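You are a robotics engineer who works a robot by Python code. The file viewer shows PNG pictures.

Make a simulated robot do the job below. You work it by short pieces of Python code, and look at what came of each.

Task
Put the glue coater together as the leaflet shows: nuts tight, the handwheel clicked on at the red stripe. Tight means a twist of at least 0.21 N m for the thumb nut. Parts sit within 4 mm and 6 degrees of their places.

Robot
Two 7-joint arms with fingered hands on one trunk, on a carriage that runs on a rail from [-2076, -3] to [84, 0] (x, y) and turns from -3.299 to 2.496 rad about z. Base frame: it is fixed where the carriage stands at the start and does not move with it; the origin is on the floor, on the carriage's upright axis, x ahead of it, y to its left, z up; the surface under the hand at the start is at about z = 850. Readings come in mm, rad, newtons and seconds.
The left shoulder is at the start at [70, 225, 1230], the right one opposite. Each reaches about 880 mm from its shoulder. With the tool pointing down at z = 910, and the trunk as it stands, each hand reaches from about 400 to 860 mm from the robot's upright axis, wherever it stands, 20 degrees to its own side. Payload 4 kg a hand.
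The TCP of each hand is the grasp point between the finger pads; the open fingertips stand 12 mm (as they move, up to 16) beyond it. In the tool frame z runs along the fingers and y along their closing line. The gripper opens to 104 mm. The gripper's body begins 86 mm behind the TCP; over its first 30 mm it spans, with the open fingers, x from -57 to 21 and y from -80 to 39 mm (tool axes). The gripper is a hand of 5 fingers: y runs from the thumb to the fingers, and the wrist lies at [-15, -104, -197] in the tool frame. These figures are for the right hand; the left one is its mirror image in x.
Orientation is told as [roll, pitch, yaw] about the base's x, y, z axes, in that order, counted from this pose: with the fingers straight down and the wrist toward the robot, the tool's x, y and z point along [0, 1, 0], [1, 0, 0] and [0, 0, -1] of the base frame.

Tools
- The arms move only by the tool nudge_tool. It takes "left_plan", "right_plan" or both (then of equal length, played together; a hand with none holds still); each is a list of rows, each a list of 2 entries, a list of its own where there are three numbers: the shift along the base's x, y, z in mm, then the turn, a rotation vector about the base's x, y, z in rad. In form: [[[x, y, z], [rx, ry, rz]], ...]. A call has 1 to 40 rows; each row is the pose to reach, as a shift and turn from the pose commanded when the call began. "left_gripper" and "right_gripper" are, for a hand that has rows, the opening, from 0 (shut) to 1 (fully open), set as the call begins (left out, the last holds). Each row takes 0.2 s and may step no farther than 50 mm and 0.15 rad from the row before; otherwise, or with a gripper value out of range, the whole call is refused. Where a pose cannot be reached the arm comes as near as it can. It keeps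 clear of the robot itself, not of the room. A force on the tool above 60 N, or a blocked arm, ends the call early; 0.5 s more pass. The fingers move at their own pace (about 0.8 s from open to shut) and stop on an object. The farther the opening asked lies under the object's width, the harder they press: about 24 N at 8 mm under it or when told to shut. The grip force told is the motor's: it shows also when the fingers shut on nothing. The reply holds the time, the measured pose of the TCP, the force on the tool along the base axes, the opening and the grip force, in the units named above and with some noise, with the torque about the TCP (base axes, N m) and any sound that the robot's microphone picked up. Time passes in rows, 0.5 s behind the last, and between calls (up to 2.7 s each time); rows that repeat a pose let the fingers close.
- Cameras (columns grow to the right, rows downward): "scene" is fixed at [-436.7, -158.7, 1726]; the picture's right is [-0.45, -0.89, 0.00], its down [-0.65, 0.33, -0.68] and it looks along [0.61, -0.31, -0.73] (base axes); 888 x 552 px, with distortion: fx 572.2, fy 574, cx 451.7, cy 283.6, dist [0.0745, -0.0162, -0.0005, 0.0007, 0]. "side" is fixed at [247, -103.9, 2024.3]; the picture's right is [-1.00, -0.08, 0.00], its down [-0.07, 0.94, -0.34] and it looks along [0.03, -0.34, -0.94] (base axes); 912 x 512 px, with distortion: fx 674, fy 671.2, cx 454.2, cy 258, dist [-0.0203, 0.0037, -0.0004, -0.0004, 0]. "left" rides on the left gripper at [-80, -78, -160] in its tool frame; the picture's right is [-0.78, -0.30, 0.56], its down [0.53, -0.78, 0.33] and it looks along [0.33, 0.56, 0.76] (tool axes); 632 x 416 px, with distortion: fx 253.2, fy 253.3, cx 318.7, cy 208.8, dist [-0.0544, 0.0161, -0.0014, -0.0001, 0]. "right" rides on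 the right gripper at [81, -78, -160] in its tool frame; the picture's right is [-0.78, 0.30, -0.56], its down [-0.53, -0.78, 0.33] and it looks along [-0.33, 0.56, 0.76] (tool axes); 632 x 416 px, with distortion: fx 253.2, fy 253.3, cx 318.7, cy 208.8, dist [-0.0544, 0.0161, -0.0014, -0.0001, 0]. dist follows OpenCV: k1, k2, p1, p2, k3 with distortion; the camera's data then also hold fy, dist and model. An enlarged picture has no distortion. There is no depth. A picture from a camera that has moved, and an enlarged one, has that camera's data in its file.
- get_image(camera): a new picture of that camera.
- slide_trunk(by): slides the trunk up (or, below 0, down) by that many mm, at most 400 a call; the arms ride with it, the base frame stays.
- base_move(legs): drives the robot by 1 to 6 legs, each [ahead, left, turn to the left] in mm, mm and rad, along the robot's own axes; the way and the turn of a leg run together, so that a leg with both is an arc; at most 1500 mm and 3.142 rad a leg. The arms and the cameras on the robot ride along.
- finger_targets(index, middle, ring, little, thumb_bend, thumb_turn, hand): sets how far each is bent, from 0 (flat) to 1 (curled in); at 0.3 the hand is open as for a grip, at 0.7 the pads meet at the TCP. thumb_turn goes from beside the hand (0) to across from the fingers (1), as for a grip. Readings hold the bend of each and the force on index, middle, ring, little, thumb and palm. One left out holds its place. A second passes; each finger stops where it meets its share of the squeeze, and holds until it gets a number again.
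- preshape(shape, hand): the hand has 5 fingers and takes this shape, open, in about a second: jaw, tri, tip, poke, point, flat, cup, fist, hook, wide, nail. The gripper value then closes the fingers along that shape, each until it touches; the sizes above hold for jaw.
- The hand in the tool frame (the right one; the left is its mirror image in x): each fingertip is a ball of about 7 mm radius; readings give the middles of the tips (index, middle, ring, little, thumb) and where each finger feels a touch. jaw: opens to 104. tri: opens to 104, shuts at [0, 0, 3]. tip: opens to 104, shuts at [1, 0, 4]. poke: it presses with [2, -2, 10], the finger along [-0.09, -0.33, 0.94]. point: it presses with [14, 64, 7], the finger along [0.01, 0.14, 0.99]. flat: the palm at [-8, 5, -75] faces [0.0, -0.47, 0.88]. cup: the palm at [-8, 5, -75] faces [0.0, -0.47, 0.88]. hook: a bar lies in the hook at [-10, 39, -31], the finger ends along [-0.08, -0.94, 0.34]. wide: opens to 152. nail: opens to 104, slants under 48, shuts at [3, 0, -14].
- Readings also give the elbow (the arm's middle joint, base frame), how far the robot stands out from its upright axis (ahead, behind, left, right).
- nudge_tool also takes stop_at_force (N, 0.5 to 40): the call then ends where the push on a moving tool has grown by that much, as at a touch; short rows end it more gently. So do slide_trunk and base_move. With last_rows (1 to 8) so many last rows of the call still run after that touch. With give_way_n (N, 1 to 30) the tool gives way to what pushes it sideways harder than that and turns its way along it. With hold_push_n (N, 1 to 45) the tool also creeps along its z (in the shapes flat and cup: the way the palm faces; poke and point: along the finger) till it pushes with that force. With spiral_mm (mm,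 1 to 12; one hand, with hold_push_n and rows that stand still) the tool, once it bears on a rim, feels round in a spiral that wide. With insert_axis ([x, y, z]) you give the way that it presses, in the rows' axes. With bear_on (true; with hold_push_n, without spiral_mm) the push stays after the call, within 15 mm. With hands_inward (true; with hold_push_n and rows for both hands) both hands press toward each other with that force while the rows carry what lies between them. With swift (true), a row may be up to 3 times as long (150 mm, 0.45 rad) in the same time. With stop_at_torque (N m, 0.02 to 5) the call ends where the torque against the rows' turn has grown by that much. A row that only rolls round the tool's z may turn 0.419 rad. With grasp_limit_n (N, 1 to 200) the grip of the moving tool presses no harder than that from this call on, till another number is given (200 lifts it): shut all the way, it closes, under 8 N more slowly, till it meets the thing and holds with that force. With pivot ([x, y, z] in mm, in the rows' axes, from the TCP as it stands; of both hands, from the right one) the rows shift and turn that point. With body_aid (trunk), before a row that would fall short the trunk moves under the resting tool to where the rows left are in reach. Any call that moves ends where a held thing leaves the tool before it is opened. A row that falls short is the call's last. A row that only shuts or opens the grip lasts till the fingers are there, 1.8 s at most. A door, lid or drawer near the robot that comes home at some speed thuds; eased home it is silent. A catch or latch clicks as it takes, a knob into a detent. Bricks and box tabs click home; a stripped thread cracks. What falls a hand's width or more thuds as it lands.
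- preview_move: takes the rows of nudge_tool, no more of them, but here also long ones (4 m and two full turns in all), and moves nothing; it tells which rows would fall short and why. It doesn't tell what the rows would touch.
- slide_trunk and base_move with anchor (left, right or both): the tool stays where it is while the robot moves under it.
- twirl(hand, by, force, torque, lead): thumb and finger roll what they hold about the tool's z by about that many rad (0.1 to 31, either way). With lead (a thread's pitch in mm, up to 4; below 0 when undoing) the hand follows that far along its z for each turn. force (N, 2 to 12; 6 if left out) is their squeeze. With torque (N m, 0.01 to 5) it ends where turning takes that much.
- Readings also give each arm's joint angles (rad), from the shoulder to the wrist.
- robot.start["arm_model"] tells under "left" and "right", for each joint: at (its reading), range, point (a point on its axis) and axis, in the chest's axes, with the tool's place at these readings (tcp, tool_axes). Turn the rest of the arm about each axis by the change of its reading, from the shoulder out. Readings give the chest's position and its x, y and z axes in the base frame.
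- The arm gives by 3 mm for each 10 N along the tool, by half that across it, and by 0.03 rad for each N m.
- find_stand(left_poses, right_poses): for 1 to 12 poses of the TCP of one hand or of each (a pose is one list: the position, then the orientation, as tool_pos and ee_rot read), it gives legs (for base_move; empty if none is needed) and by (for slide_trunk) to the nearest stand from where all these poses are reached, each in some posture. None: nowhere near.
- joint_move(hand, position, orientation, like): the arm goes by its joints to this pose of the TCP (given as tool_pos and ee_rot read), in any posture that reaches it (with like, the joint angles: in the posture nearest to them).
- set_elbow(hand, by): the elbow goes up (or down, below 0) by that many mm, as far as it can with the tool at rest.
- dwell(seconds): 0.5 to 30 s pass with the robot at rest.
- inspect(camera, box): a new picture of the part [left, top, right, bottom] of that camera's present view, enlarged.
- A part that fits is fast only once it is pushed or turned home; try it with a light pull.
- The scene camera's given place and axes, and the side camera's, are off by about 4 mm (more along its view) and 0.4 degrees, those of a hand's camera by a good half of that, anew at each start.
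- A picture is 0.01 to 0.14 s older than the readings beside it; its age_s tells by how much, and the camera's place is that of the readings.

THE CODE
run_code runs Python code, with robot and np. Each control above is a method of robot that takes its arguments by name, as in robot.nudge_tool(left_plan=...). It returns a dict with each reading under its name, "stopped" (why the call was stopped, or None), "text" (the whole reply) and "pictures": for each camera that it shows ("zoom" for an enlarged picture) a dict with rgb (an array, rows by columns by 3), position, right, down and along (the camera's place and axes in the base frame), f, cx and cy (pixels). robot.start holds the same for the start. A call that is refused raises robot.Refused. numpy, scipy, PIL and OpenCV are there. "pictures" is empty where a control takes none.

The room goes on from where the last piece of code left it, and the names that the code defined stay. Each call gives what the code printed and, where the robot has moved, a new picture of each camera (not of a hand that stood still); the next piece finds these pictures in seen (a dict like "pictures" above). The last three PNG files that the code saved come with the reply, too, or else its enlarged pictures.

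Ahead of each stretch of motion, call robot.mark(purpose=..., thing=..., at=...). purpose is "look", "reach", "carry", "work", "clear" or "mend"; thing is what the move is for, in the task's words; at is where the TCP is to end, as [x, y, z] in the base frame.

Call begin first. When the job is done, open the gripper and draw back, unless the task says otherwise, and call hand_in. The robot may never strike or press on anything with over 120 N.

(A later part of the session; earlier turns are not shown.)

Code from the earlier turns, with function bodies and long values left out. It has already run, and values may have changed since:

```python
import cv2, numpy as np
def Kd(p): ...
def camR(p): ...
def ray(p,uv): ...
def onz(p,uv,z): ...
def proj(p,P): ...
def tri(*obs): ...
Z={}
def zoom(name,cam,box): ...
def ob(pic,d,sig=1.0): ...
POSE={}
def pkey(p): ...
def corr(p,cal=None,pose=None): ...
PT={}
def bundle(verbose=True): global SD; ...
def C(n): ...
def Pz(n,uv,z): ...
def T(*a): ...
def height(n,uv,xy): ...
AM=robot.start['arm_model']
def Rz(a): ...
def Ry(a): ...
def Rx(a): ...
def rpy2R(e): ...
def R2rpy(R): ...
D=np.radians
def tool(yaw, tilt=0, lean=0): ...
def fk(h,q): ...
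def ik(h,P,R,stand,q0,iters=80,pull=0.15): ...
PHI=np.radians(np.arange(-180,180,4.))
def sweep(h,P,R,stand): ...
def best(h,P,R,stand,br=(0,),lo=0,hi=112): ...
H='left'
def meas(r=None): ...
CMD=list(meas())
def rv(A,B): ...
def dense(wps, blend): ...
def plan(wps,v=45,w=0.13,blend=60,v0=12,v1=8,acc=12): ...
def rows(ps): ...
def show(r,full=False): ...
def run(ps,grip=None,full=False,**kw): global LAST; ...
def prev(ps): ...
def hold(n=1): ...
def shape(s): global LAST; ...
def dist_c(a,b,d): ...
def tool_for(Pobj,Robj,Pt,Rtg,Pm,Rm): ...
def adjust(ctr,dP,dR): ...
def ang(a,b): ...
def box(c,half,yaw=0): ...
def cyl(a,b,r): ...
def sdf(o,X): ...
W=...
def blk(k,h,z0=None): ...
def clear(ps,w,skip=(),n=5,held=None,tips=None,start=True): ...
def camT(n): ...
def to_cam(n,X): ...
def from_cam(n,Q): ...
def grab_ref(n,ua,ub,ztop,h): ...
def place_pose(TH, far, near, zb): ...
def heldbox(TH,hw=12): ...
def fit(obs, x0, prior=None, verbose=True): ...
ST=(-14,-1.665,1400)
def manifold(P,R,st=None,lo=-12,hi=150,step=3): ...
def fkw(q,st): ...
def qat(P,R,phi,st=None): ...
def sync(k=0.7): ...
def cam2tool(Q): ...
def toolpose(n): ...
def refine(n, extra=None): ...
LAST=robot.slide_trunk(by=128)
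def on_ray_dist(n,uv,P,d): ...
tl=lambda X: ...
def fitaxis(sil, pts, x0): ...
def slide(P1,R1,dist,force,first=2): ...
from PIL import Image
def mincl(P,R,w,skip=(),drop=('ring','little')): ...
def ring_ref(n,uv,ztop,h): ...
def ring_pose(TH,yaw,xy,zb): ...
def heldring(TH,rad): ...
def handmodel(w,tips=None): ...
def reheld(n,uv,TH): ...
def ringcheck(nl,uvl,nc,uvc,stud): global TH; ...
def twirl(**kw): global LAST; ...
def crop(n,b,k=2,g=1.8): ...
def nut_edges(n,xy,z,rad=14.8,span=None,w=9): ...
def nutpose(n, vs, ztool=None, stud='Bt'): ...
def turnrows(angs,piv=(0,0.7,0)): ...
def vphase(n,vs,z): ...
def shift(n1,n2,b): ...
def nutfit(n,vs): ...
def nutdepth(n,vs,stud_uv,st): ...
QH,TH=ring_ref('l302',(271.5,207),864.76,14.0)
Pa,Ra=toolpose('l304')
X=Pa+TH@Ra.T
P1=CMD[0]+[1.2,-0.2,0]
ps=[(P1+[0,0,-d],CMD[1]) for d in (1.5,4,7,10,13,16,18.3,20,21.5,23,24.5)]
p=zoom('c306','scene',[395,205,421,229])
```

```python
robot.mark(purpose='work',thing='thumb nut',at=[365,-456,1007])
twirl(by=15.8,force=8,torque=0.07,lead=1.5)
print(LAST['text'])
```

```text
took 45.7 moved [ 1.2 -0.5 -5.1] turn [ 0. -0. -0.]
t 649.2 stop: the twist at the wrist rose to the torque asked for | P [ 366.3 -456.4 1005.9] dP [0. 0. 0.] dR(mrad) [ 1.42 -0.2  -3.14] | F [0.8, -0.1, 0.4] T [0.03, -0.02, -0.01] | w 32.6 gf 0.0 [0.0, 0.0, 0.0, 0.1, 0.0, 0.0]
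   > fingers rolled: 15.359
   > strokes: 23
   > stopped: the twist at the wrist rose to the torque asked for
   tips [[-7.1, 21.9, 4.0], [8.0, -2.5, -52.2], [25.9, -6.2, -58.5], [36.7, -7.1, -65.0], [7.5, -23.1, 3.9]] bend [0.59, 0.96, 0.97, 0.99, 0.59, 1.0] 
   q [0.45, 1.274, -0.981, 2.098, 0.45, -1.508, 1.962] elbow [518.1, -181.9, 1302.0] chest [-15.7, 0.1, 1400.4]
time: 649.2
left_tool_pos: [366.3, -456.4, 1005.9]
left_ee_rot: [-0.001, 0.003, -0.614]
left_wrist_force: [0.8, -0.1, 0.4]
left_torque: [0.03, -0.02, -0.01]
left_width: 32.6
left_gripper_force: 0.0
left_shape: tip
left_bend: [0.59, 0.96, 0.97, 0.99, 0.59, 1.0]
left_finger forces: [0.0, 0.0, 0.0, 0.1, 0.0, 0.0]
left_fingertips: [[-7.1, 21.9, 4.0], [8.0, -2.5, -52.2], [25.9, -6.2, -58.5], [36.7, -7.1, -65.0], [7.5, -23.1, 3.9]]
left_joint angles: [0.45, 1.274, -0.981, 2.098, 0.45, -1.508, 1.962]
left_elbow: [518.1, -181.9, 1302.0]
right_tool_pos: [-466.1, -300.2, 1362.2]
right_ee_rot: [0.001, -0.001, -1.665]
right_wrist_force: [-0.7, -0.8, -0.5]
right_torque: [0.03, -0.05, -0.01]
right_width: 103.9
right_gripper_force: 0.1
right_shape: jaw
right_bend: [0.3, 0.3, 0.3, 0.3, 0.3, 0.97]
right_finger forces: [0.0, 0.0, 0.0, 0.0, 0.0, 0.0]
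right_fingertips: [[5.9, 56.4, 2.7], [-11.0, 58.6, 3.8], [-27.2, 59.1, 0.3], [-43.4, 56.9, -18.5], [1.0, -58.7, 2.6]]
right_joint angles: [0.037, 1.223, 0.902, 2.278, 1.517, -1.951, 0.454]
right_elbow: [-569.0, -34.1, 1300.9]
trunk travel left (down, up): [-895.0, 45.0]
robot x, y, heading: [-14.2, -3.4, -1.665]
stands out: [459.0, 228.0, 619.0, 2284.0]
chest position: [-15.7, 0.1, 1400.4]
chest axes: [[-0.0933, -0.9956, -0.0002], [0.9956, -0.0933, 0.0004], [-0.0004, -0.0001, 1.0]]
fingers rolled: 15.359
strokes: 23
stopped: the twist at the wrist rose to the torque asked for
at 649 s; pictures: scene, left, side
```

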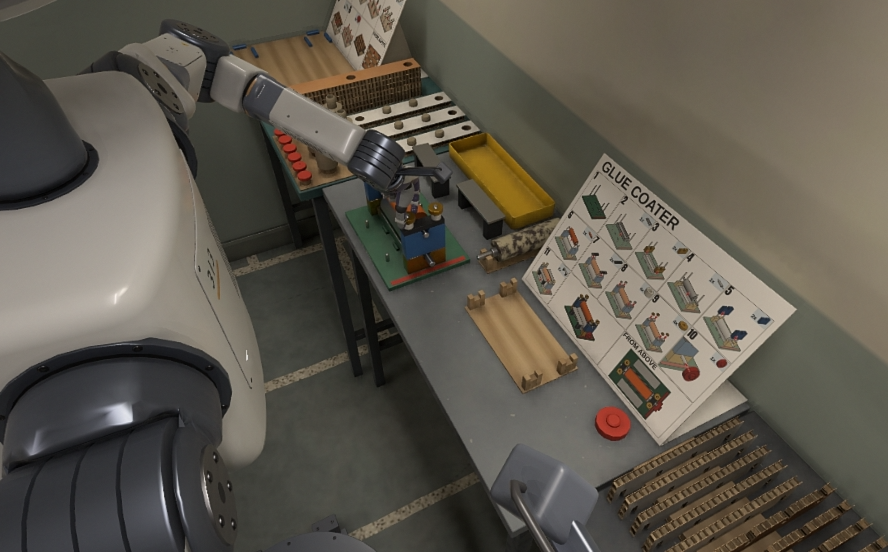

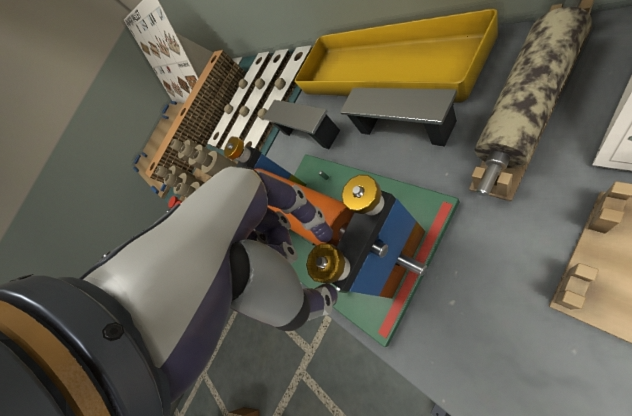

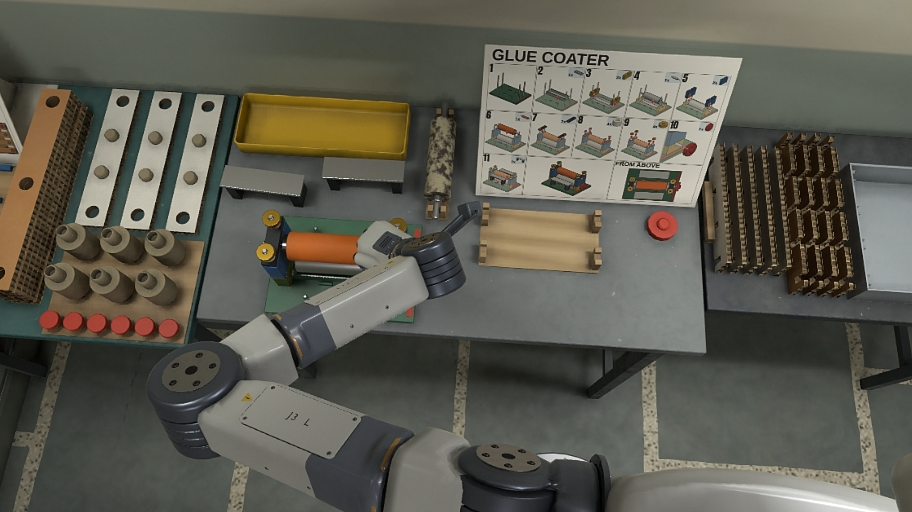

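```python
zoom(310,'left',[280,160,400,310])
print(toolpose(310))
for k in ['At','Bt','Ct','Dt']: print(k,PT[k],proj(C(310),[PT[k]]))
```

```text
(array([ 365.28, -455.8 , 1006.65]), array([[ 0.58,  0.82, -0.  ],
       [ 0.82, -0.58,  0.  ],
       [-0.  , -0.  , -1.  ]]))
At [ 573.94 -454.33 1010.14] [[-52.43  70.77]]
Bt [ 574.32 -514.32 1010.16] [[  9.14 -41.77]]
Ct [ 364.23 -454.64 1010.22] [[260.06 277.58]]
Dt [ 364.41 -514.59 1010.14] [[361.08  81.87]]
at 649 s; pictures: 658_zoom.png
```

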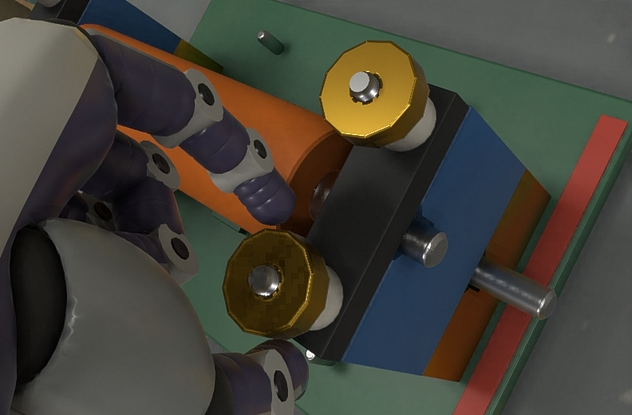

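```python
ob(310,{'Ct':(263,277),'Dt':(360,82)}); refine(310)
Pa,Ra=toolpose(310); print(Pa, Ra.T@(PT['Ct']-Pa))
print(list(W.keys()))
SHAPE='tri'
for w in (104,60,40,30): clear(hold(1),w,n=4)
ps=turnrows(np.arange(1,30)*0.07,piv=(0,-1,0)); prev(ps); clear(ps,30,n=5)
```

```text
pose corr [-0.23  0.03 -0.33 -0.01 -0.1   0.36] res [1.5 1.4]
[ 365.23 -455.64 1007.04] [ 0.23 -1.4  -3.18]
['bench', 'base', 'tray', 'studA', 'pinA', 'studB', 'pinB', 'studC', 'pinC', 'studD', 'pinD', 'post12-531', 'post12-605', 'post219-531', 'post219-605', 'board', 'dirty', 'T1', 'T2', 'yellow', 'leaf', 'hw', 'y1', 'y2', 'steel', 'steelS', 'b1', 'b2', 'orange', 'orangeS', 'p1', 'p2', 'sp1', 'hwcap', 'sp2', 'sp3', 'sp4', 'n1', 'n3', 'n4']
clearance: orange 8.2 middle2 r1 | n4 23.5 index2 r1 | orangeS 27.2 middle2 r1 | sp3 31.2 index2 r1
clearance: orange 8.5 index2 r1 | n4 17.7 index2 r1 | sp4 18.9 thumb3 r1 | p2 19.1 index2 r1
clearance: orange 9.7 index2 r1 | sp4 10.0 thumb3 r1 | studC 13.7 thumb3 r1 | p2 15.0 index2 r1
clearance: sp4 6.3 thumb3 r1 | studC 8.7 thumb3 r1 | orange 11.8 index2 r1 | p2 13.9 index2 r1
29 rows: every row is in reach
clearance: n4 3.4 middle2 r18 | sp4 6.3 thumb3 r3 | studC 8.7 thumb3 r2 | studD 9.5 middle1 r17 | orange 10.7 middle2 r7
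at 649 s; pictures: scene, side
```

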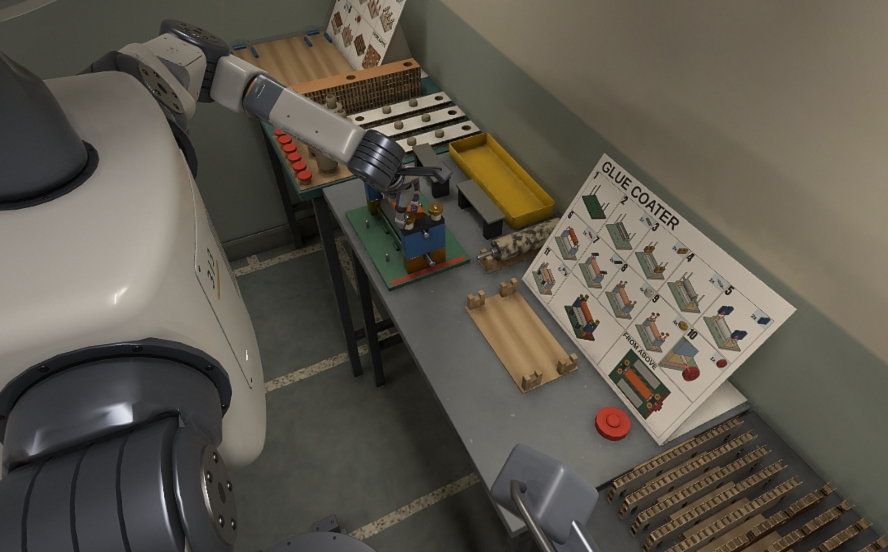

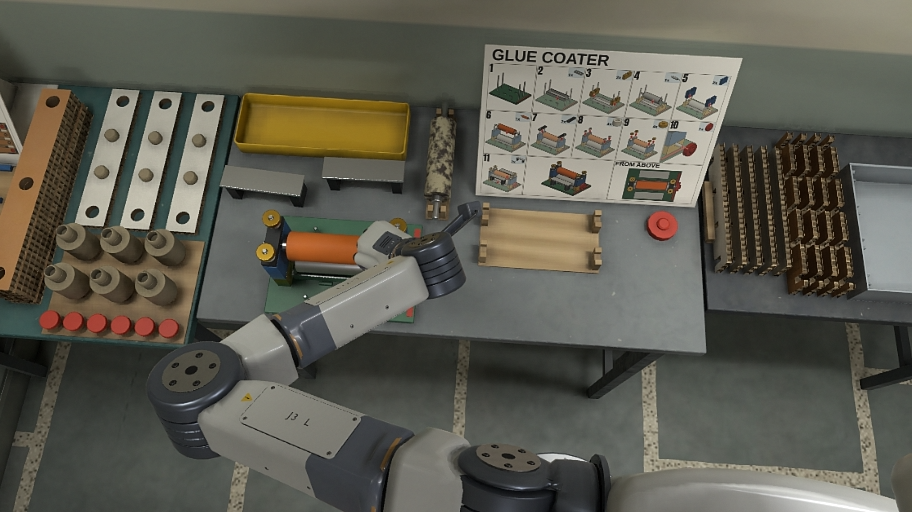

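```python
shape('tri'); SHAPE='tri'
P1=CMD[0]+CMD[1]@np.array([0.2,-0.2,2.5])
run([(P1,CMD[1])]*5,grip=0.1,grasp_limit_n=30,full=True)
```

```text
t 650.1 stop: None | P [ 366.5 -456.2 1006. ] dP [0.2 0.2 0.1] dR(mrad) [ 1.42 -0.2  -3.14] | F [-0.3, 0.1, -0.5] T [0.0, 0.05, 0.01] | w 91.3 gf 0.0 [0.1, 0.1, 0.0, 0.0, 0.0, 0.0]
   tips [[-7.8, 57.6, 3.0], [9.6, 51.0, 4.2], [25.4, -7.0, -55.3], [36.4, -7.9, -62.0], [-0.1, -57.7, 1.8]] bend [0.32, 0.36, 0.95, 0.96, 0.35, 0.98] 
   q [0.45, 1.274, -0.981, 2.098, 0.449, -1.508, 1.962] elbow [518.1, -181.9, 1302.0] chest [-15.2, 0.6, 1400.4]
t 651.9 stop: None | P [ 364.3 -455.2 1002.1] dP [-1.94  0.92 -1.3 ] dR(mrad) [ 2.58  1.43 -5.14] | F [-2.4, 2.0, 0.2] T [0.01, 0.0, -0.01] | w 24.3 gf 23.8 [3.4, 1.2, 0.0, 0.0, 8.1, 0.0]
   > left_mean force: [-0.21, 0.26, 0.15]
   > right_mean force: [-0.04, 0.02, -0.02]
   > left joints allow a turn about the tool's z of: [1.222, -1.222]
   tips [[-8.2, 18.0, 3.7], [9.9, 18.7, 3.2], [24.7, -6.6, -57.0], [36.1, -8.3, -63.0], [-0.3, -19.3, 2.7]] bend [0.62, 0.62, 0.96, 0.97, 0.61, 1.0] 
   q [0.445, 1.269, -0.984, 2.094, 0.443, -1.503, 1.965] elbow [517.5, -181.8, 1299.5] chest [-15.4, 0.5, 1400.4]
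at 652 s; pictures: scene, left, side
```

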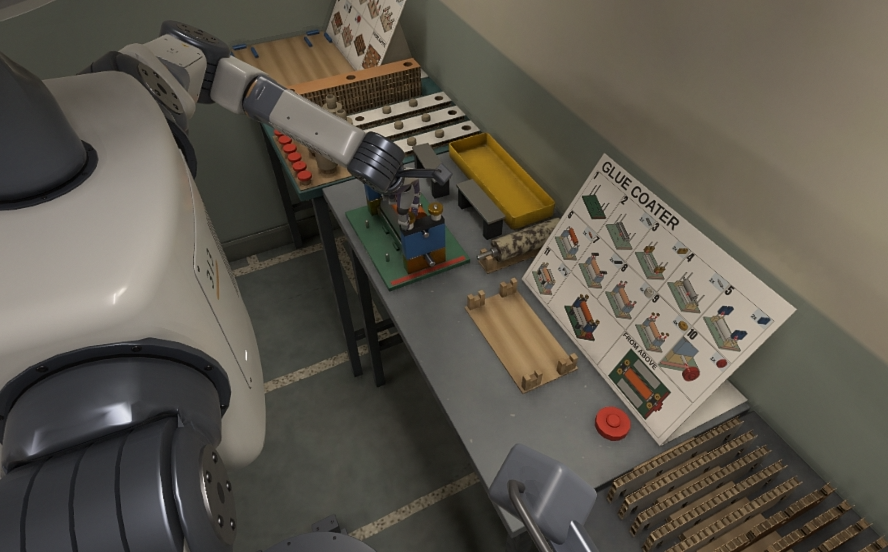

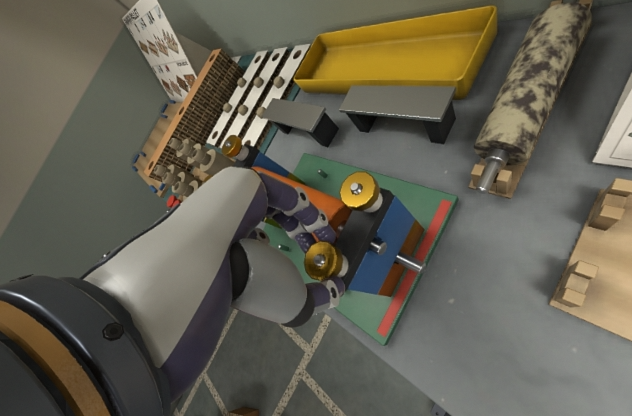

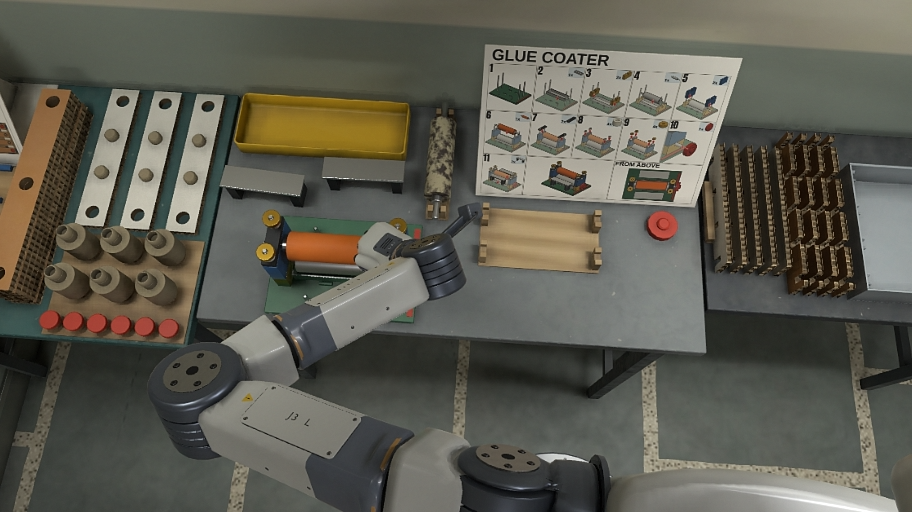

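```python
zoom(311,'left',[280,160,400,310])
c0=CMD[0].copy()
ps=turnrows(np.arange(1,17)*0.07,piv=(0,-1,0))
ps=[(p+np.array([-1.3,0.8,0])*min(1,(i+1)/3),R) for i,(p,R) in enumerate(ps)]
R0=meas()[1]
run(ps,stop_at_torque=0.28,full=True); print('turned',rv(meas()[1],R0))
zoom(312,'left',[260,160,400,330])
```

```text
(resync; short of aim by [ 0.16 -2.94  1.8 ] )
t 655.2 stop: stopped in row 8 (left hand): the torque grew by the amount asked; the commanded pose is now the measured one | P [ 363.8 -452.8 1001.6] dP [0. 0. 0.] dR(mrad) [  8.3   -1.77 -11.15] | F [0.8, 2.6, -1.0] T [-0.02, -0.01, 0.29] | w 20.4 gf 23.6 [11.9, 17.5, 0.0, 0.1, 23.5, 0.1]
   > left joints allow a turn about the tool's z of: [0.698, -1.745]
   > stopped in row 8 (left hand): the torque grew by the amount asked; the commanded pose is now the measured one
   tips [[-8.2, 18.0, 3.7], [9.4, 15.8, 3.3], [26.0, -3.9, -65.1], [37.3, -4.5, -70.3], [1.6, -17.8, 2.3]] bend [0.62, 0.64, 1.0, 1.0, 0.61, 1.0] 
   q [0.384, 1.445, -1.023, 2.126, 0.37, -1.047, 1.646] elbow [534.3, -152.3, 1348.1] chest [-15.1, 0.8, 1400.5]
turned [ 0.    0.   -1.13]
at 655 s; pictures: scene, left, side, 664_zoom.png, 666_zoom.png
```

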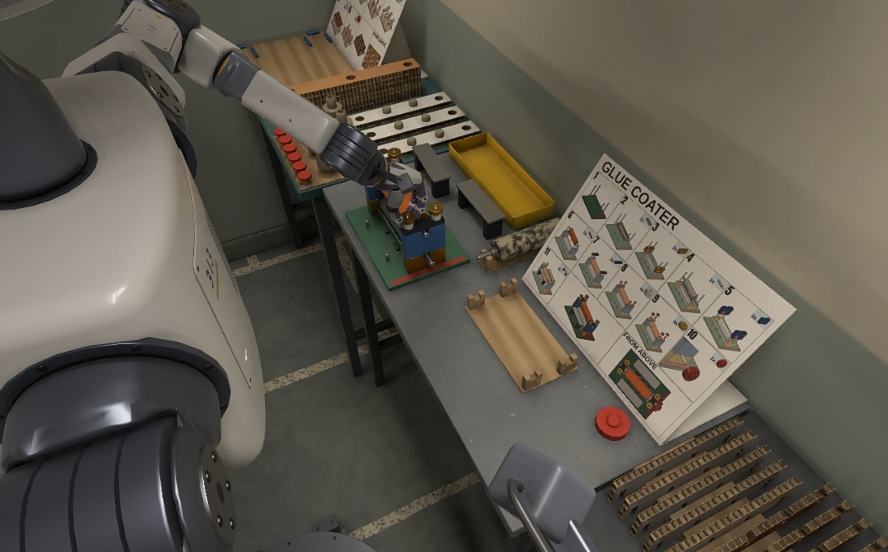

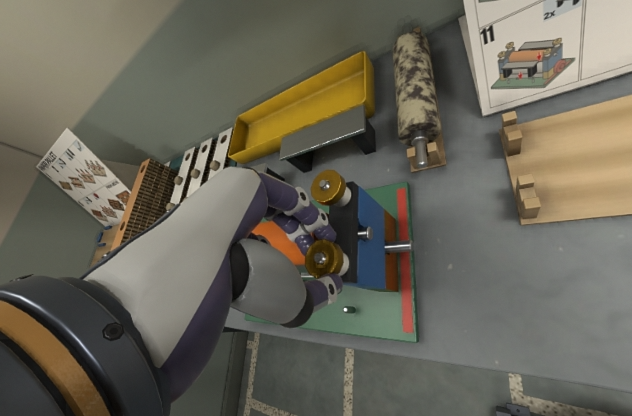

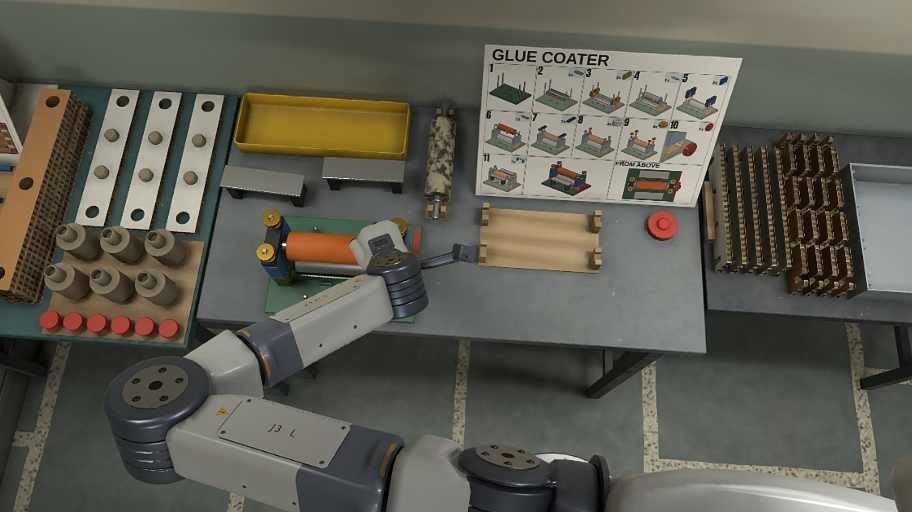

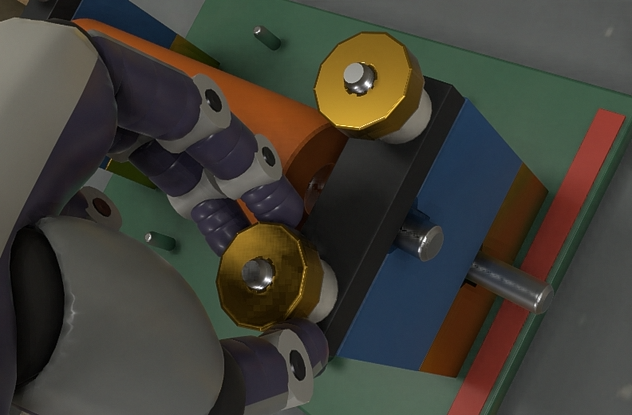

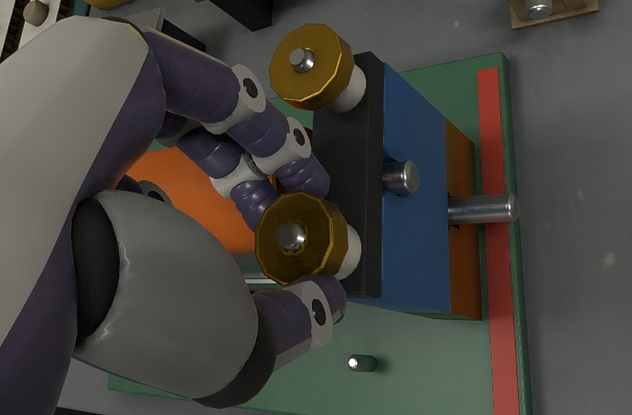

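```python
R0=np.array([[0,1,0],[1,0,0],[0,0,-1.]]).T
CMD[0],CMD[1]=meas(); print(CMD, R2rpy(CMD[1]), tool(-64.5))
zoom(313,'side',[640,120,720,175]); zoom(314,'side',[480,150,720,210]); zoom(315,'side',[635,200,690,250])
```

```text
[array([ 363.8, -452.8, 1001.6]), array([[ 0.9 ,  0.43, -0.  ],
       [ 0.43, -0.9 ,  0.  ],
       [-0.  , -0.  , -1.  ]])] [ 0.    0.   -1.13] [[ 0.9   0.43  0.  ]
 [ 0.43 -0.9   0.  ]
 [ 0.    0.   -1.  ]]
at 655 s; pictures: 668_zoom.png, 669_zoom.png, 670_zoom.png
```

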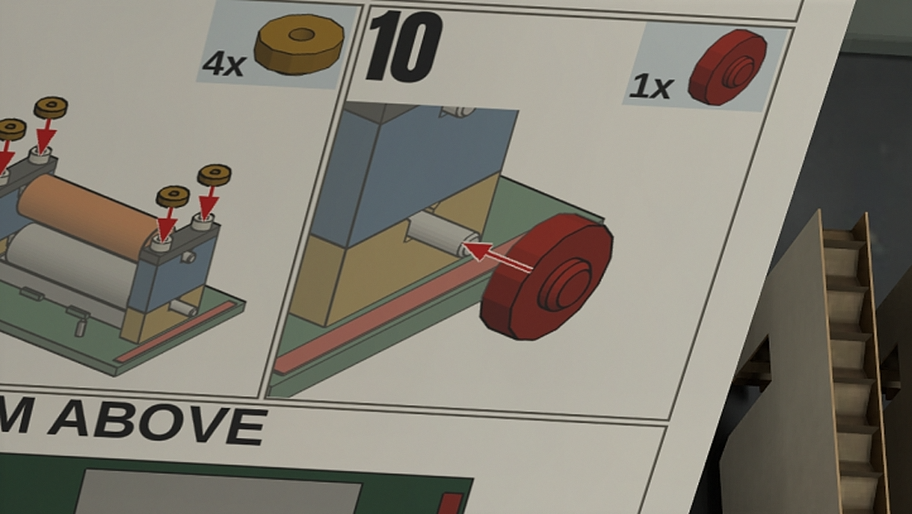

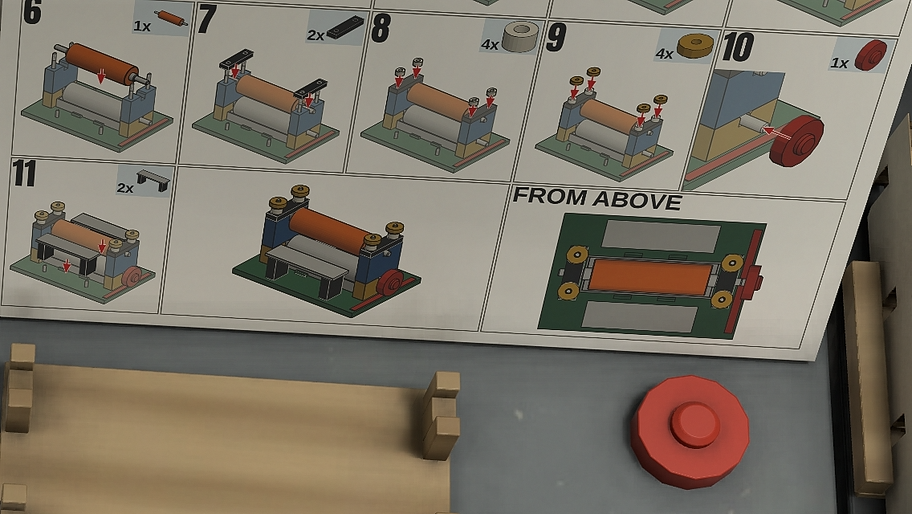

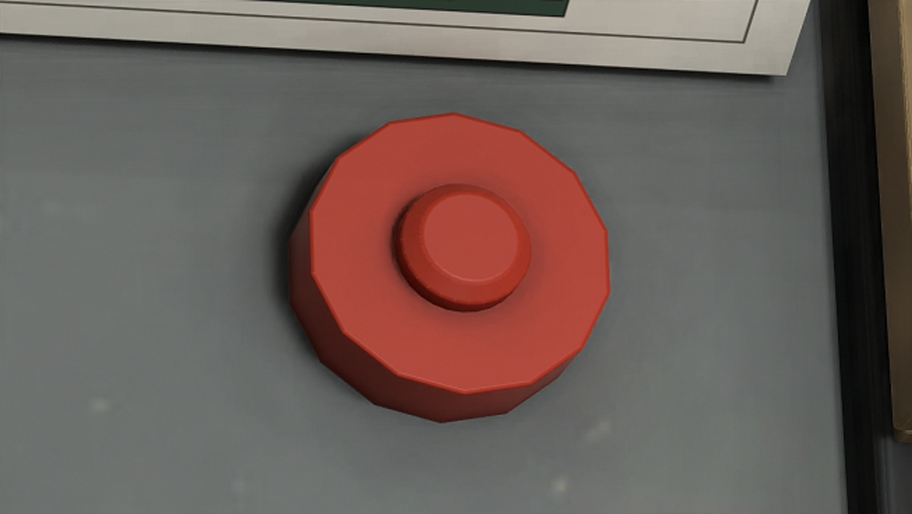

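```python
print(AM['right']['range'],AM['left']['range'],np.degrees(PHI[[0,1,-1]]))
print([ (n,Z[n]['cam']) for n in Z if Z[n]['cam']=='right'])
```

```text
[[-1.15192, 2.96706], [-0.40143, 2.56563], [-2.56563, 2.56563], [0.03491, 2.51327], [-2.86234, 2.86234], [-2.00713, 2.00713], [-3.00197, 3.00197]] [[-1.15192, 2.96706], [-0.40143, 2.56563], [-2.56563, 2.56563], [0.03491, 2.51327], [-2.86234, 2.86234], [-2.00713, 2.00713], [-3.00197, 3.00197]] [-180. -176.  176.]
[('r_base', 'right'), ('r_blocks', 'right'), ('r1_small', 'right')]
at 655 s; pictures: none, as the robot has not moved
```

```python
W['n2']=('c',np.array([364.2,-454.6,996.]),np.array([364.2,-454.6,1006.3]),15.3)
_handmodel_left=handmodel
def handmodel(w,tips=None):
    S,N=_handmodel_left(w,tips)
    if H=='right': S=S.copy(); S[:,0]*=-1
    return S,N
STATE={'left':dict(CMD=[CMD[0].copy(),CMD[1].copy()],SHAPE='tri'),
       'right':dict(CMD=[np.array(LAST['right_tool_pos'],float),rpy2R(LAST['right_ee_rot'])],SHAPE='jaw')}
def use(h):
    global H,SHAPE
    STATE[H]=dict(CMD=[CMD[0].copy(),CMD[1].copy()],SHAPE=SHAPE)
    H=h; CMD[0],CMD[1]=STATE[h]['CMD'][0].copy(),STATE[h]['CMD'][1].copy(); SHAPE=STATE[h]['SHAPE']
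hwc=np.array([-114.8,-611,861.5])
for h in ('left','right'):
    use(h); SHAPE='tri'
    print('==',h)
    for al in (0,10,15,20):
        print(' alpha',al,'insert:',end=' ')
        for rho in (-40,-20,0,20,40):
            R=Rx(D(rho))@tool(-90,90-al); P=np.array([332,-485,896.5])
            b=best(h,P,R,ST); print(f'[rho {rho}: m {b[0]:.2f} j{b[1]} phi {b[2]:.0f}',mincl(P,R,56,skip=('steelS','hw','hwcap'),drop=('zzz',)),']',end=' ')
        print()
        print('   pick:',end=' ')
        for yw in (-180,-150,-120,-90,-60,-30,0):
            R=tool(yw,-al); b=best(h,hwc,R,ST); print(f'[yaw {yw}: m {b[0]:.2f} j{b[1]} phi {b[2]:.0f}',mincl(hwc,R,68,skip=('hw','hwcap','bench'),drop=('zzz',)),']',end=' ')
        print()
use('right'); SHAPE='jaw'; use('left'); SHAPE='tri'
```

```text
== left
 alpha 0 insert: [rho -40: m 0.38 j2 phi 0 (-63.4, 'bench', 'cuff0') ] [rho -20: m 0.51 j6 phi 16 (-29.5, 'bench', 'cuff0') ] [rho 0: m 0.58 j2 phi 20 (-32.0, 'bench', 'cambox') ] [rho 20: m 0.61 j6 phi 24 (-33.5, 'bench', 'cambox') ] [rho 40: m 0.60 j6 phi 20 (-3.0, 'base', 'index2') ] 
   pick: [yaw -180: m -9.00 j0 phi 0 (18.0, 'leaf', 'curled') ] [yaw -150: m 0.48 j2 phi 80 (9.2, 'leaf', 'middle2') ] [yaw -120: m 0.49 j2 phi 76 (-2.0, 'leaf', 'middle1') ] [yaw -90: m 0.38 j2 phi 72 (-4.5, 'leaf', 'middle1') ] [yaw -60: m 0.13 j2 phi 68 (-1.4, 'leaf', 'index2') ] [yaw -30: m -9.00 j0 phi 0 (9.3, 'leaf', 'index2') ] [yaw 0: m -9.00 j0 phi 0 (27.1, 'leaf', 'cambox') ] 
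 alpha 10 insert: [rho -40: m 0.49 j2 phi 12 (-37.3, 'bench', 'cuff0') ] [rho -20: m 0.59 j2 phi 20 (-36.6, 'bench', 'cambox') ] [rho 0: m 0.63 j6 phi 24 (-37.2, 'bench', 'cambox') ] [rho 20: m 0.62 j2 phi 20 (-4.6, 'bench', 'cambox') ] [rho 40: m 0.57 j2 phi 16 (-2.7, 'base', 'index2') ] 
   pick: [yaw -180: m -9.00 j0 phi 0 (6.4, 'leaf', 'curled') ] [yaw -150: m 0.40 j2 phi 80 (1.4, 'leaf', 'curled') ] [yaw -120: m 0.53 j2 phi 76 (-3.7, 'leaf', 'middle1') ] [yaw -90: m 0.48 j2 phi 72 (-5.3, 'leaf', 'middle1') ] [yaw -60: m 0.30 j2 phi 68 (-0.9, 'leaf', 'index2') ] [yaw -30: m -9.00 j0 phi 0 (9.4, 'leaf', 'index2') ] [yaw 0: m -9.00 j0 phi 0 (27.9, 'leaf', 'index2') ] 
 alpha 15 insert: [rho -40: m 0.54 j2 phi 16 (-32.3, 'bench', 'cambox') ] [rho -20: m 0.62 j6 phi 24 (-48.3, 'bench', 'cambox') ] [rho 0: m 0.66 j6 phi 24 (-21.1, 'bench', 'cambox') ] [rho 20: m 0.62 j2 phi 20 (6.1, 'base', 'index2') ] [rho 40: m 0.54 j6 phi 16 (-2.8, 'base', 'index2') ] 
   pick: [yaw -180: m -9.00 j0 phi 0 (0.9, 'leaf', 'curled') ] [yaw -150: m 0.11 j4 phi 0 (-3.7, 'leaf', 'curled') ] [yaw -120: m 0.54 j2 phi 80 (-4.6, 'leaf', 'middle1') ] [yaw -90: m 0.52 j2 phi 76 (-5.8, 'leaf', 'middle1') ] [yaw -60: m 0.36 j2 phi 68 (-0.6, 'leaf', 'index2') ] [yaw -30: m 0.01 j2 phi 68 (9.6, 'leaf', 'index2') ] [yaw 0: m -9.00 j0 phi 0 (27.9, 'leaf', 'index2') ] 
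 alpha 20 insert: [rho -40: m 0.59 j2 phi 20 (-44.8, 'bench', 'cambox') ] [rho -20: m 0.66 j2 phi 24 (-33.0, 'bench', 'cambox') ] [rho 0: m 0.68 j2 phi 24 (-4.8, 'bench', 'cambox') ] [rho 20: m 0.63 j2 phi 20 (6.0, 'base', 'index2') ] [rho 40: m 0.53 j2 phi 12 (-2.7, 'base', 'index2') ] 
   pick: [yaw -180: m -9.00 j0 phi 0 (-4.4, 'leaf', 'curled') ] [yaw -150: m -9.00 j0 phi 0 (-8.6, 'leaf', 'curled') ] [yaw -120: m 0.55 j2 phi 80 (-5.4, 'leaf', 'middle1') ] [yaw -90: m 0.55 j2 phi 76 (-6.3, 'leaf', 'middle1') ] [yaw -60: m 0.41 j2 phi 68 (-0.2, 'leaf', 'index2') ] [yaw -30: m 0.11 j2 phi 68 (9.9, 'leaf', 'index2') ] [yaw 0: m -9.00 j0 phi 0 (27.9, 'leaf', 'index2') ] 
== right
 alpha 0 insert: [rho -40: m -9.00 j0 phi 0 (-63.9, 'bench', 'cuff0') ] [rho -20: m -9.00 j0 phi 0 (-57.7, 'bench', 'cuff0') ] [rho 0: m -9.00 j0 phi 0 (-23.0, 'bench', 'cuff0') ] [rho 20: m -9.00 j0 phi 0 (-16.1, 'bench', 'curled') ] [rho 40: m -9.00 j0 phi 0 (-16.0, 'bench', 'curled') ] 
   pick: [yaw -180: m -9.00 j0 phi 0 (22.8, 'leaf', 'cambox') ] [yaw -150: m 0.29 j2 phi 72 (9.3, 'leaf', 'index2') ] [yaw -120: m 0.52 j2 phi 76 (-1.4, 'leaf', 'index2') ] [yaw -90: m 0.66 j2 phi 80 (-4.5, 'leaf', 'middle1') ] [yaw -60: m 0.72 j2 phi 84 (-2.0, 'leaf', 'middle1') ] [yaw -30: m 0.65 j2 phi 84 (9.2, 'leaf', 'middle2') ] [yaw 0: m -9.00 j0 phi 0 (18.0, 'leaf', 'curled') ] 
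 alpha 10 insert: [rho -40: m -9.00 j0 phi 0 (-60.0, 'bench', 'cuff0') ] [rho -20: m -9.00 j0 phi 0 (-25.3, 'bench', 'cuff0') ] [rho 0: m -9.00 j0 phi 0 (-1.9, 'post219-531', 'palm0') ] [rho 20: m -9.00 j0 phi 0 (-7.0, 'bench', 'curled') ] [rho 40: m -9.00 j0 phi 0 (-8.5, 'bench', 'curled') ] 
   pick: [yaw -180: m -9.00 j0 phi 0 (-10.2, 'leaf', 'cambox') ] [yaw -150: m -9.00 j0 phi 0 (9.5, 'leaf', 'index2') ] [yaw -120: m 0.39 j2 phi 72 (-1.7, 'leaf', 'index2') ] [yaw -90: m 0.58 j2 phi 76 (-4.0, 'leaf', 'middle1') ] [yaw -60: m 0.70 j2 phi 80 (-1.1, 'leaf', 'middle2') ] [yaw -30: m 0.71 j2 phi 84 (9.2, 'leaf', 'middle2') ] [yaw 0: m 0.57 j4 phi 76 (27.8, 'leaf', 'middle2') ] 
 alpha 15 insert: [rho -40: m -9.00 j0 phi 0 (-46.9, 'bench', 'cuff0') ] [rho -20: m -9.00 j0 phi 0 (-9.3, 'bench', 'cuff0') ] [rho 0: m -9.00 j0 phi 0 (-2.8, 'post219-531', 'palm0') ] [rho 20: m -9.00 j0 phi 0 (-2.0, 'bench', 'curled') ] [rho 40: m -9.00 j0 phi 0 (-4.4, 'bench', 'curled') ] 
   pick: [yaw -180: m -9.00 j0 phi 0 (-26.6, 'leaf', 'cambox') ] [yaw -150: m -9.00 j0 phi 0 (9.4, 'leaf', 'index2') ] [yaw -120: m 0.31 j2 phi 72 (-1.8, 'leaf', 'index2') ] [yaw -90: m 0.53 j2 phi 76 (-3.7, 'leaf', 'middle1') ] [yaw -60: m 0.68 j2 phi 80 (-0.8, 'leaf', 'middle2') ] [yaw -30: m 0.73 j2 phi 84 (9.4, 'leaf', 'middle2') ] [yaw 0: m 0.65 j2 phi 84 (27.7, 'leaf', 'middle2') ] 
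 alpha 20 insert: [rho -40: m -9.00 j0 phi 0 (-34.0, 'bench', 'cuff0') ] [rho -20: m -9.00 j0 phi 0 (-3.7, 'post219-531', 'palm0') ] [rho 0: m -9.00 j0 phi 0 (-3.3, 'post219-531', 'palm0') ] [rho 20: m -9.00 j0 phi 0 (-0.6, 'post219-531', 'palm0') ] [rho 40: m -9.00 j0 phi 0 (-2.8, 'base', 'middle2') ] 
   pick: [yaw -180: m -9.00 j0 phi 0 (-21.4, 'leaf', 'cambox') ] [yaw -150: m -9.00 j0 phi 0 (9.2, 'leaf', 'index2') ] [yaw -120: m 0.21 j2 phi 72 (-1.9, 'leaf', 'index2') ] [yaw -90: m 0.48 j2 phi 72 (-3.8, 'leaf', 'index2') ] [yaw -60: m 0.66 j2 phi 76 (-0.4, 'leaf', 'middle2') ] [yaw -30: m 0.74 j2 phi 80 (9.6, 'leaf', 'middle2') ] [yaw 0: m 0.70 j2 phi 84 (27.8, 'leaf', 'middle2') ]
at 655 s; pictures: none, as the robot has not moved
```

```python
SHAPE='tri'
for zc in (1400,1330,1280,1230):
    st=(-14,-1.665,zc); print('== z',zc)
    for al in (15,18):
        print(' pick',al,[ (yw,)+tuple(np.round(best('left',hwc,tool(yw,-al),st),2)) for yw in (-45,-35,-25)])
        print(' ins ',al,[ (rho,)+tuple(np.round(best('left',np.array([332,-485,896.5]),Rx(D(rho))@tool(-90,90-al),st),2)) for rho in (15,20,25)])
    for nm,P,R in [('T1',(633,-627,908),tool(-94)),('T2',(450,-663.5,908),tool(-90)),('far',(469,-550,920),tool(-90,0,-6)),('near',(469,-419,920),tool(-90,0,6)),('nearrev',(469,-419,920),tool(90,0,-6)),('T2rev',(450,-663.5,908),tool(90))]:
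        print('  ',nm,np.round(best('left',P,R,st),2),np.round(best('left',P,R,st,br=(1,)),2),end=' | ')
    print()
for al in (12,15,18,20):
    for rho in (10,15,20,25):
        R=Rx(D(rho))@tool(-90,90-al); print(al,rho,end=' '); clear([(np.array([295,-485,896.5]),R),(np.array([335,-485,896.5]),R)],56,skip=('steelS','hw','hwcap'),start=False,n=4)
for yw in (-45,-40,-35,-30): print(yw,end=' '); clear([(hwc+[0,0,2],tool(yw,-16))],70,skip=('hw','hwcap'),start=False,n=3)
```

```text
== z 1400
 pick 15 [(-45, np.float64(0.23), np.float64(2.0), np.float64(68.0)), (-35, np.float64(0.11), np.float64(2.0), np.float64(68.0)), (-25, np.int64(-9), np.int64(0), np.int64(0))]
 ins  15 [(15, np.float64(0.63), np.float64(6.0), np.float64(24.0)), (20, np.float64(0.62), np.float64(2.0), np.float64(20.0)), (25, np.float64(0.61), np.float64(6.0), np.float64(20.0))]
 pick 18 [(-45, np.float64(0.27), np.float64(2.0), np.float64(68.0)), (-35, np.float64(0.16), np.float64(2.0), np.float64(68.0)), (-25, np.int64(-9), np.int64(0), np.int64(0))]
 ins  18 [(15, np.float64(0.63), np.float64(2.0), np.float64(20.0)), (20, np.float64(0.63), np.float64(2.0), np.float64(20.0)), (25, np.float64(0.6), np.float64(6.0), np.float64(20.0))]
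   T1 [-9  0  0] [-9  0  0] |    T2 [ 0.86  4.   20.  ] [ 0.29  5.   20.  ] |    far [ 1.18  4.   72.  ] [ 0.27  7.   24.  ] |    near [ 0.77  4.   40.  ] [ 0.5  7.  28. ] |    nearrev [  0.05   7.   108.  ] [  0.54   6.   112.  ] |    T2rev [-9  0  0] [-9  0  0] | 
== z 1330
 pick 15 [(-45, np.float64(0.35), np.float64(2.0), np.float64(72.0)), (-35, np.float64(0.26), np.float64(2.0), np.float64(72.0)), (-25, np.float64(0.17), np.float64(2.0), np.float64(72.0))]
 ins  15 [(15, np.float64(0.61), np.float64(2.0), np.float64(16.0)), (20, np.float64(0.57), np.float64(6.0), np.float64(16.0)), (25, np.float64(0.55), np.float64(2.0), np.float64(12.0))]
 pick 18 [(-45, np.float64(0.37), np.float64(2.0), np.float64(72.0)), (-35, np.float64(0.29), np.float64(2.0), np.float64(72.0)), (-25, np.float64(0.2), np.float64(2.0), np.float64(72.0))]
 ins  18 [(15, np.float64(0.6), np.float64(6.0), np.float64(16.0)), (20, np.float64(0.56), np.float64(6.0), np.float64(16.0)), (25, np.float64(0.55), np.float64(2.0), np.float64(12.0))]
   T1 [-9  0  0] [-9  0  0] |    T2 [ 1.08  4.   52.  ] [ 0.22  7.   20.  ] |    far [ 1.02  4.   68.  ] [  0.27   7.   112.  ] |    near [ 0.6  4.  20. ] [ 0.46  7.   20.  ] |    nearrev [  0.11   7.   100.  ] [  0.46   6.   112.  ] |    T2rev [-9  0  0] [-9  0  0] | 
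== z 1280
 pick 15 [(-45, np.float64(0.39), np.float64(2.0), np.float64(76.0)), (-35, np.float64(0.32), np.float64(2.0), np.float64(72.0)), (-25, np.float64(0.24), np.float64(2.0), np.float64(72.0))]
 ins  15 [(15, np.float64(0.57), np.float64(2.0), np.float64(12.0)), (20, np.float64(0.54), np.float64(6.0), np.float64(12.0)), (25, np.float64(0.51), np.float64(2.0), np.float64(8.0))]
 pick 18 [(-45, np.float64(0.42), np.float64(2.0), np.float64(72.0)), (-35, np.float64(0.34), np.float64(2.0), np.float64(72.0)), (-25, np.float64(0.26), np.float64(2.0), np.float64(72.0))]
 ins  18 [(15, np.float64(0.57), np.float64(2.0), np.float64(12.0)), (20, np.float64(0.52), np.float64(6.0), np.float64(12.0)), (25, np.float64(0.51), np.float64(2.0), np.float64(8.0))]
   T1 [0.46 4.   0.  ] [ 0.46  4.   16.  ] |    T2 [ 1.18  4.   76.  ] [ 0.2  7.  16. ] |    far [ 0.93  4.   72.  ] [  0.25   7.   112.  ] |    near [ 0.5  4.  16. ] [ 0.41  7.   16.  ] |    nearrev [ 0.14  7.   96.  ] [  0.4   6.  112. ] |    T2rev [-9  0  0] [-9  0  0] | 
== z 1230
 pick 15 [(-45, np.float64(0.42), np.float64(2.0), np.float64(84.0)), (-35, np.float64(0.35), np.float64(2.0), np.float64(84.0)), (-25, np.float64(0.27), np.float64(2.0), np.float64(84.0))]
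 ins  15 [(15, np.float64(0.52), np.float64(2.0), np.float64(8.0)), (20, np.float64(0.51), np.float64(6.0), np.float64(8.0)), (25, np.float64(0.45), np.float64(2.0), np.float64(4.0))]
 pick 18 [(-45, np.float64(0.44), np.float64(2.0), np.float64(84.0)), (-35, np.float64(0.37), np.float64(6.0), np.float64(84.0)), (-25, np.float64(0.3), np.float64(2.0), np.float64(84.0))]
 ins  18 [(15, np.float64(0.52), np.float64(2.0), np.float64(8.0)), (20, np.float64(0.48), np.float64(6.0), np.float64(8.0)), (25, np.float64(0.45), np.float64(2.0), np.float64(4.0))]
   T1 [0.62 4.   0.  ] [ 0.62  4.   28.  ] |    T2 [ 1.22  4.   88.  ] [  0.18   7.   112.  ] |    far [ 0.88  4.   72.  ] [  0.2   7.  104. ] |    near [ 0.43  4.   20.  ] [ 0.35  6.   12.  ] |    nearrev [  0.16   7.   100.  ] [  0.29   6.   108.  ] |    T2rev [-9  0  0] [-9  0  0] | 
12 10 clearance: bench -15.2 cambox r1 | post219-531 -6.8 index0 r1 | y1 4.0 middle2 r1 | b2 5.9 middle2 r1
12 15 clearance: post219-531 -8.5 index0 r1 | bench -7.0 cambox r1 | y1 4.0 middle2 r1 | b2 7.1 thumb3 r1
12 20 clearance: post219-531 -8.6 index0 r1 | bench 1.4 cambox r1 | y1 4.0 middle2 r1 | base 6.0 index2 r1
12 25 clearance: post219-531 -8.6 index0 r1 | base 3.4 index2 r1 | y1 4.0 middle2 r1 | b2 7.1 thumb3 r1
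15 10 clearance: bench -5.6 cambox r1 | post219-531 -3.4 index0 r1 | y1 3.6 middle2 r1 | b2 5.7 middle2 r1
15 15 clearance: post219-531 -5.8 index0 r1 | bench 2.4 cambox r1 | y1 3.6 middle2 r1 | b2 7.1 thumb3 r1
15 20 clearance: post219-531 -7.9 index0 r1 | y1 3.6 middle2 r1 | base 6.0 index2 r1 | b2 7.1 thumb3 r1
15 25 clearance: post219-531 -8.4 index0 r1 | base 3.5 index2 r1 | y1 3.6 middle2 r1 | b2 7.1 thumb3 r1
18 10 clearance: post219-531 0.1 index0 r1 | y1 3.3 middle2 r1 | bench 4.0 cambox r1 | b2 5.6 middle2 r1
18 15 clearance: post219-531 -2.4 index0 r1 | y1 3.3 middle2 r1 | b2 7.1 thumb3 r1 | base 8.6 index2 r1
18 20 clearance: post219-531 -4.9 index0 r1 | y1 3.3 middle2 r1 | base 6.0 index2 r1 | b2 7.1 thumb3 r1
18 25 clearance: post219-531 -7.1 index0 r1 | y1 3.3 middle2 r1 | base 3.5 index2 r1 | b2 7.1 thumb3 r1
20 10 clearance: post219-531 2.5 index0 r1 | y1 3.1 middle2 r1 | b2 5.6 middle2 r1 | bench 10.5 cambox r1
20 15 clearance: post219-531 -0.1 index0 r1 | y1 3.1 middle2 r1 | b2 7.2 thumb3 r1 | base 8.6 index2 r1
20 20 clearance: post219-531 -2.7 index0 r1 | y1 3.1 middle2 r1 | base 5.9 index2 r1 | b2 7.2 thumb3 r1
20 25 clearance: post219-531 -5.2 index0 r1 | y1 3.1 middle2 r1 | base 3.4 index2 r1 | b2 7.2 thumb3 r1
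-45 clearance: bench -0.8 middle2 r1 | leaf 3.9 index2 r1 | post12-605 51.8 curled r1
-40 clearance: bench -0.8 middle2 r1 | leaf 5.7 index2 r1 | post12-605 54.1 curled r1
-35 clearance: bench -0.8 middle2 r1 | leaf 7.8 index2 r1 | post12-605 52.9 middle0 r1
-30 clearance: bench -0.8 middle2 r1 | leaf 10.1 index2 r1 | post12-605 51.6 middle0 r1
at 655 s; pictures: none, as the robot has not moved
```

```python
print(W['post219-531'])
zoom(316,'left',[490,100,580,230]); zoom(317,'side',[465,200,515,275]); zoom(318,'left',[370,215,430,275])
```

```text
('b', array([ 219., -531.,  870.]), array([ 6., 19., 21.]), array([[1., 0., 0.],
       [0., 1., 0.],
       [0., 0., 1.]]))
at 655 s; pictures: 671_zoom.png, 672_zoom.png, 673_zoom.png
```

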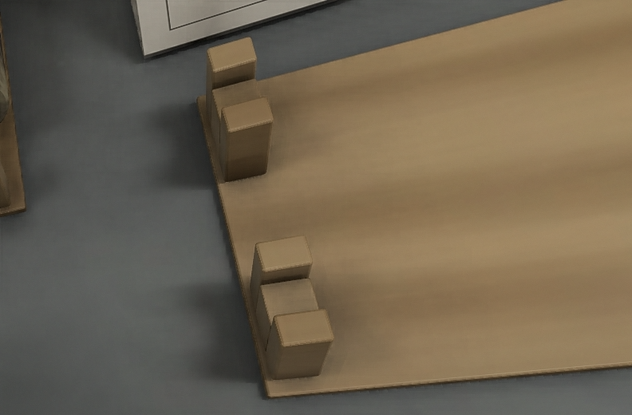

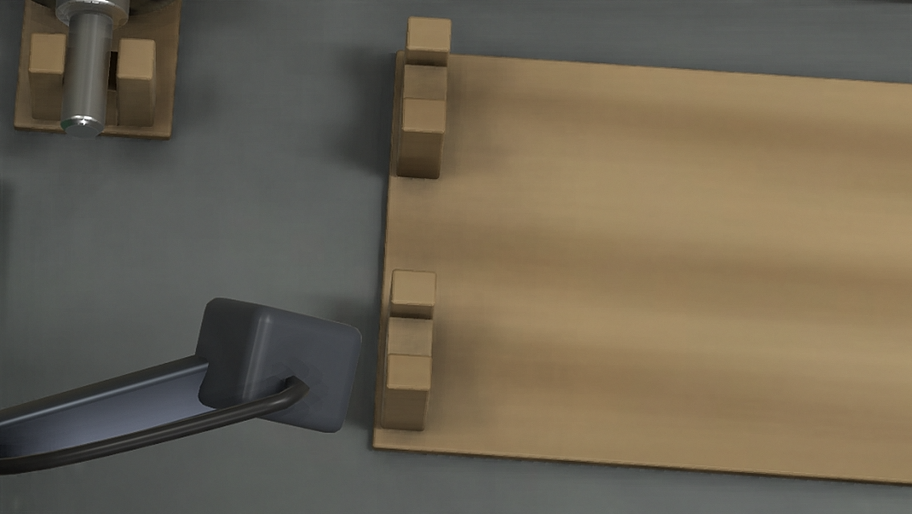

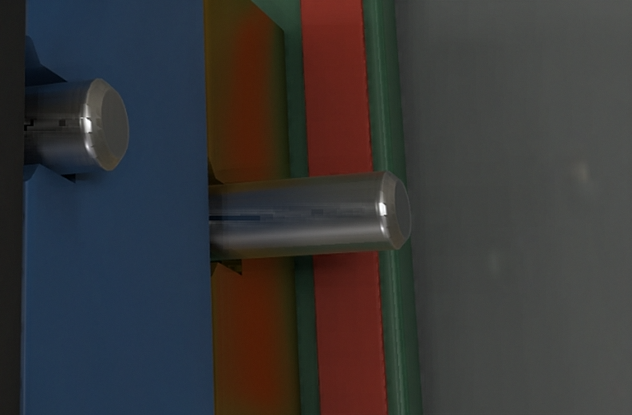

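```python
print(pkey(Z[312]),pkey(Z[316]),pkey(Z[318]))
print(proj(C(312),[PT['Ct'],PT['Dt'],PT['pinC']]))
ob(312,{'Ct':(291,235),'Dt':(299,58),'pinC':(354,362)}); refine(312)
for n in (316,318): POSE[pkey(Z[n])]=POSE[pkey(Z[312])]
for a,b in [((272,317),(388,354)),((326,310),(432,356)),((333,339),(430,390)),((279,346),(387,388))]: print(T((316,a),(317,b)))
zoom(319,'scene',[410,245,450,280])
print(Pz(318,(402,211),896.5))
```

```text
('left', np.float64(258.9), np.float64(-419.3), np.float64(1162.2)) ('left', np.float64(258.9), np.float64(-419.3), np.float64(1162.2)) ('left', np.float64(258.9), np.float64(-419.3), np.float64(1162.2))
[[285.92 236.97]
 [297.86  58.93]
 [352.6  364.6 ]]
pose corr [-0.78  0.38 -0.37 -0.57 -0.29  0.32] res [1.7 1.1 0.9]
(array([ 224.22, -527.03,  877.55]), [0.1, 0.1])
(array([ 212.62, -525.22,  882.79]), [0.0, 0.0])
(array([ 212.51, -516.71,  880.48]), [0.3, 0.3])
(array([ 223.8 , -518.92,  873.42]), [0.2, 0.2])
[ 325.57 -485.92  896.5 ]
at 655 s; pictures: 674_zoom.png
```

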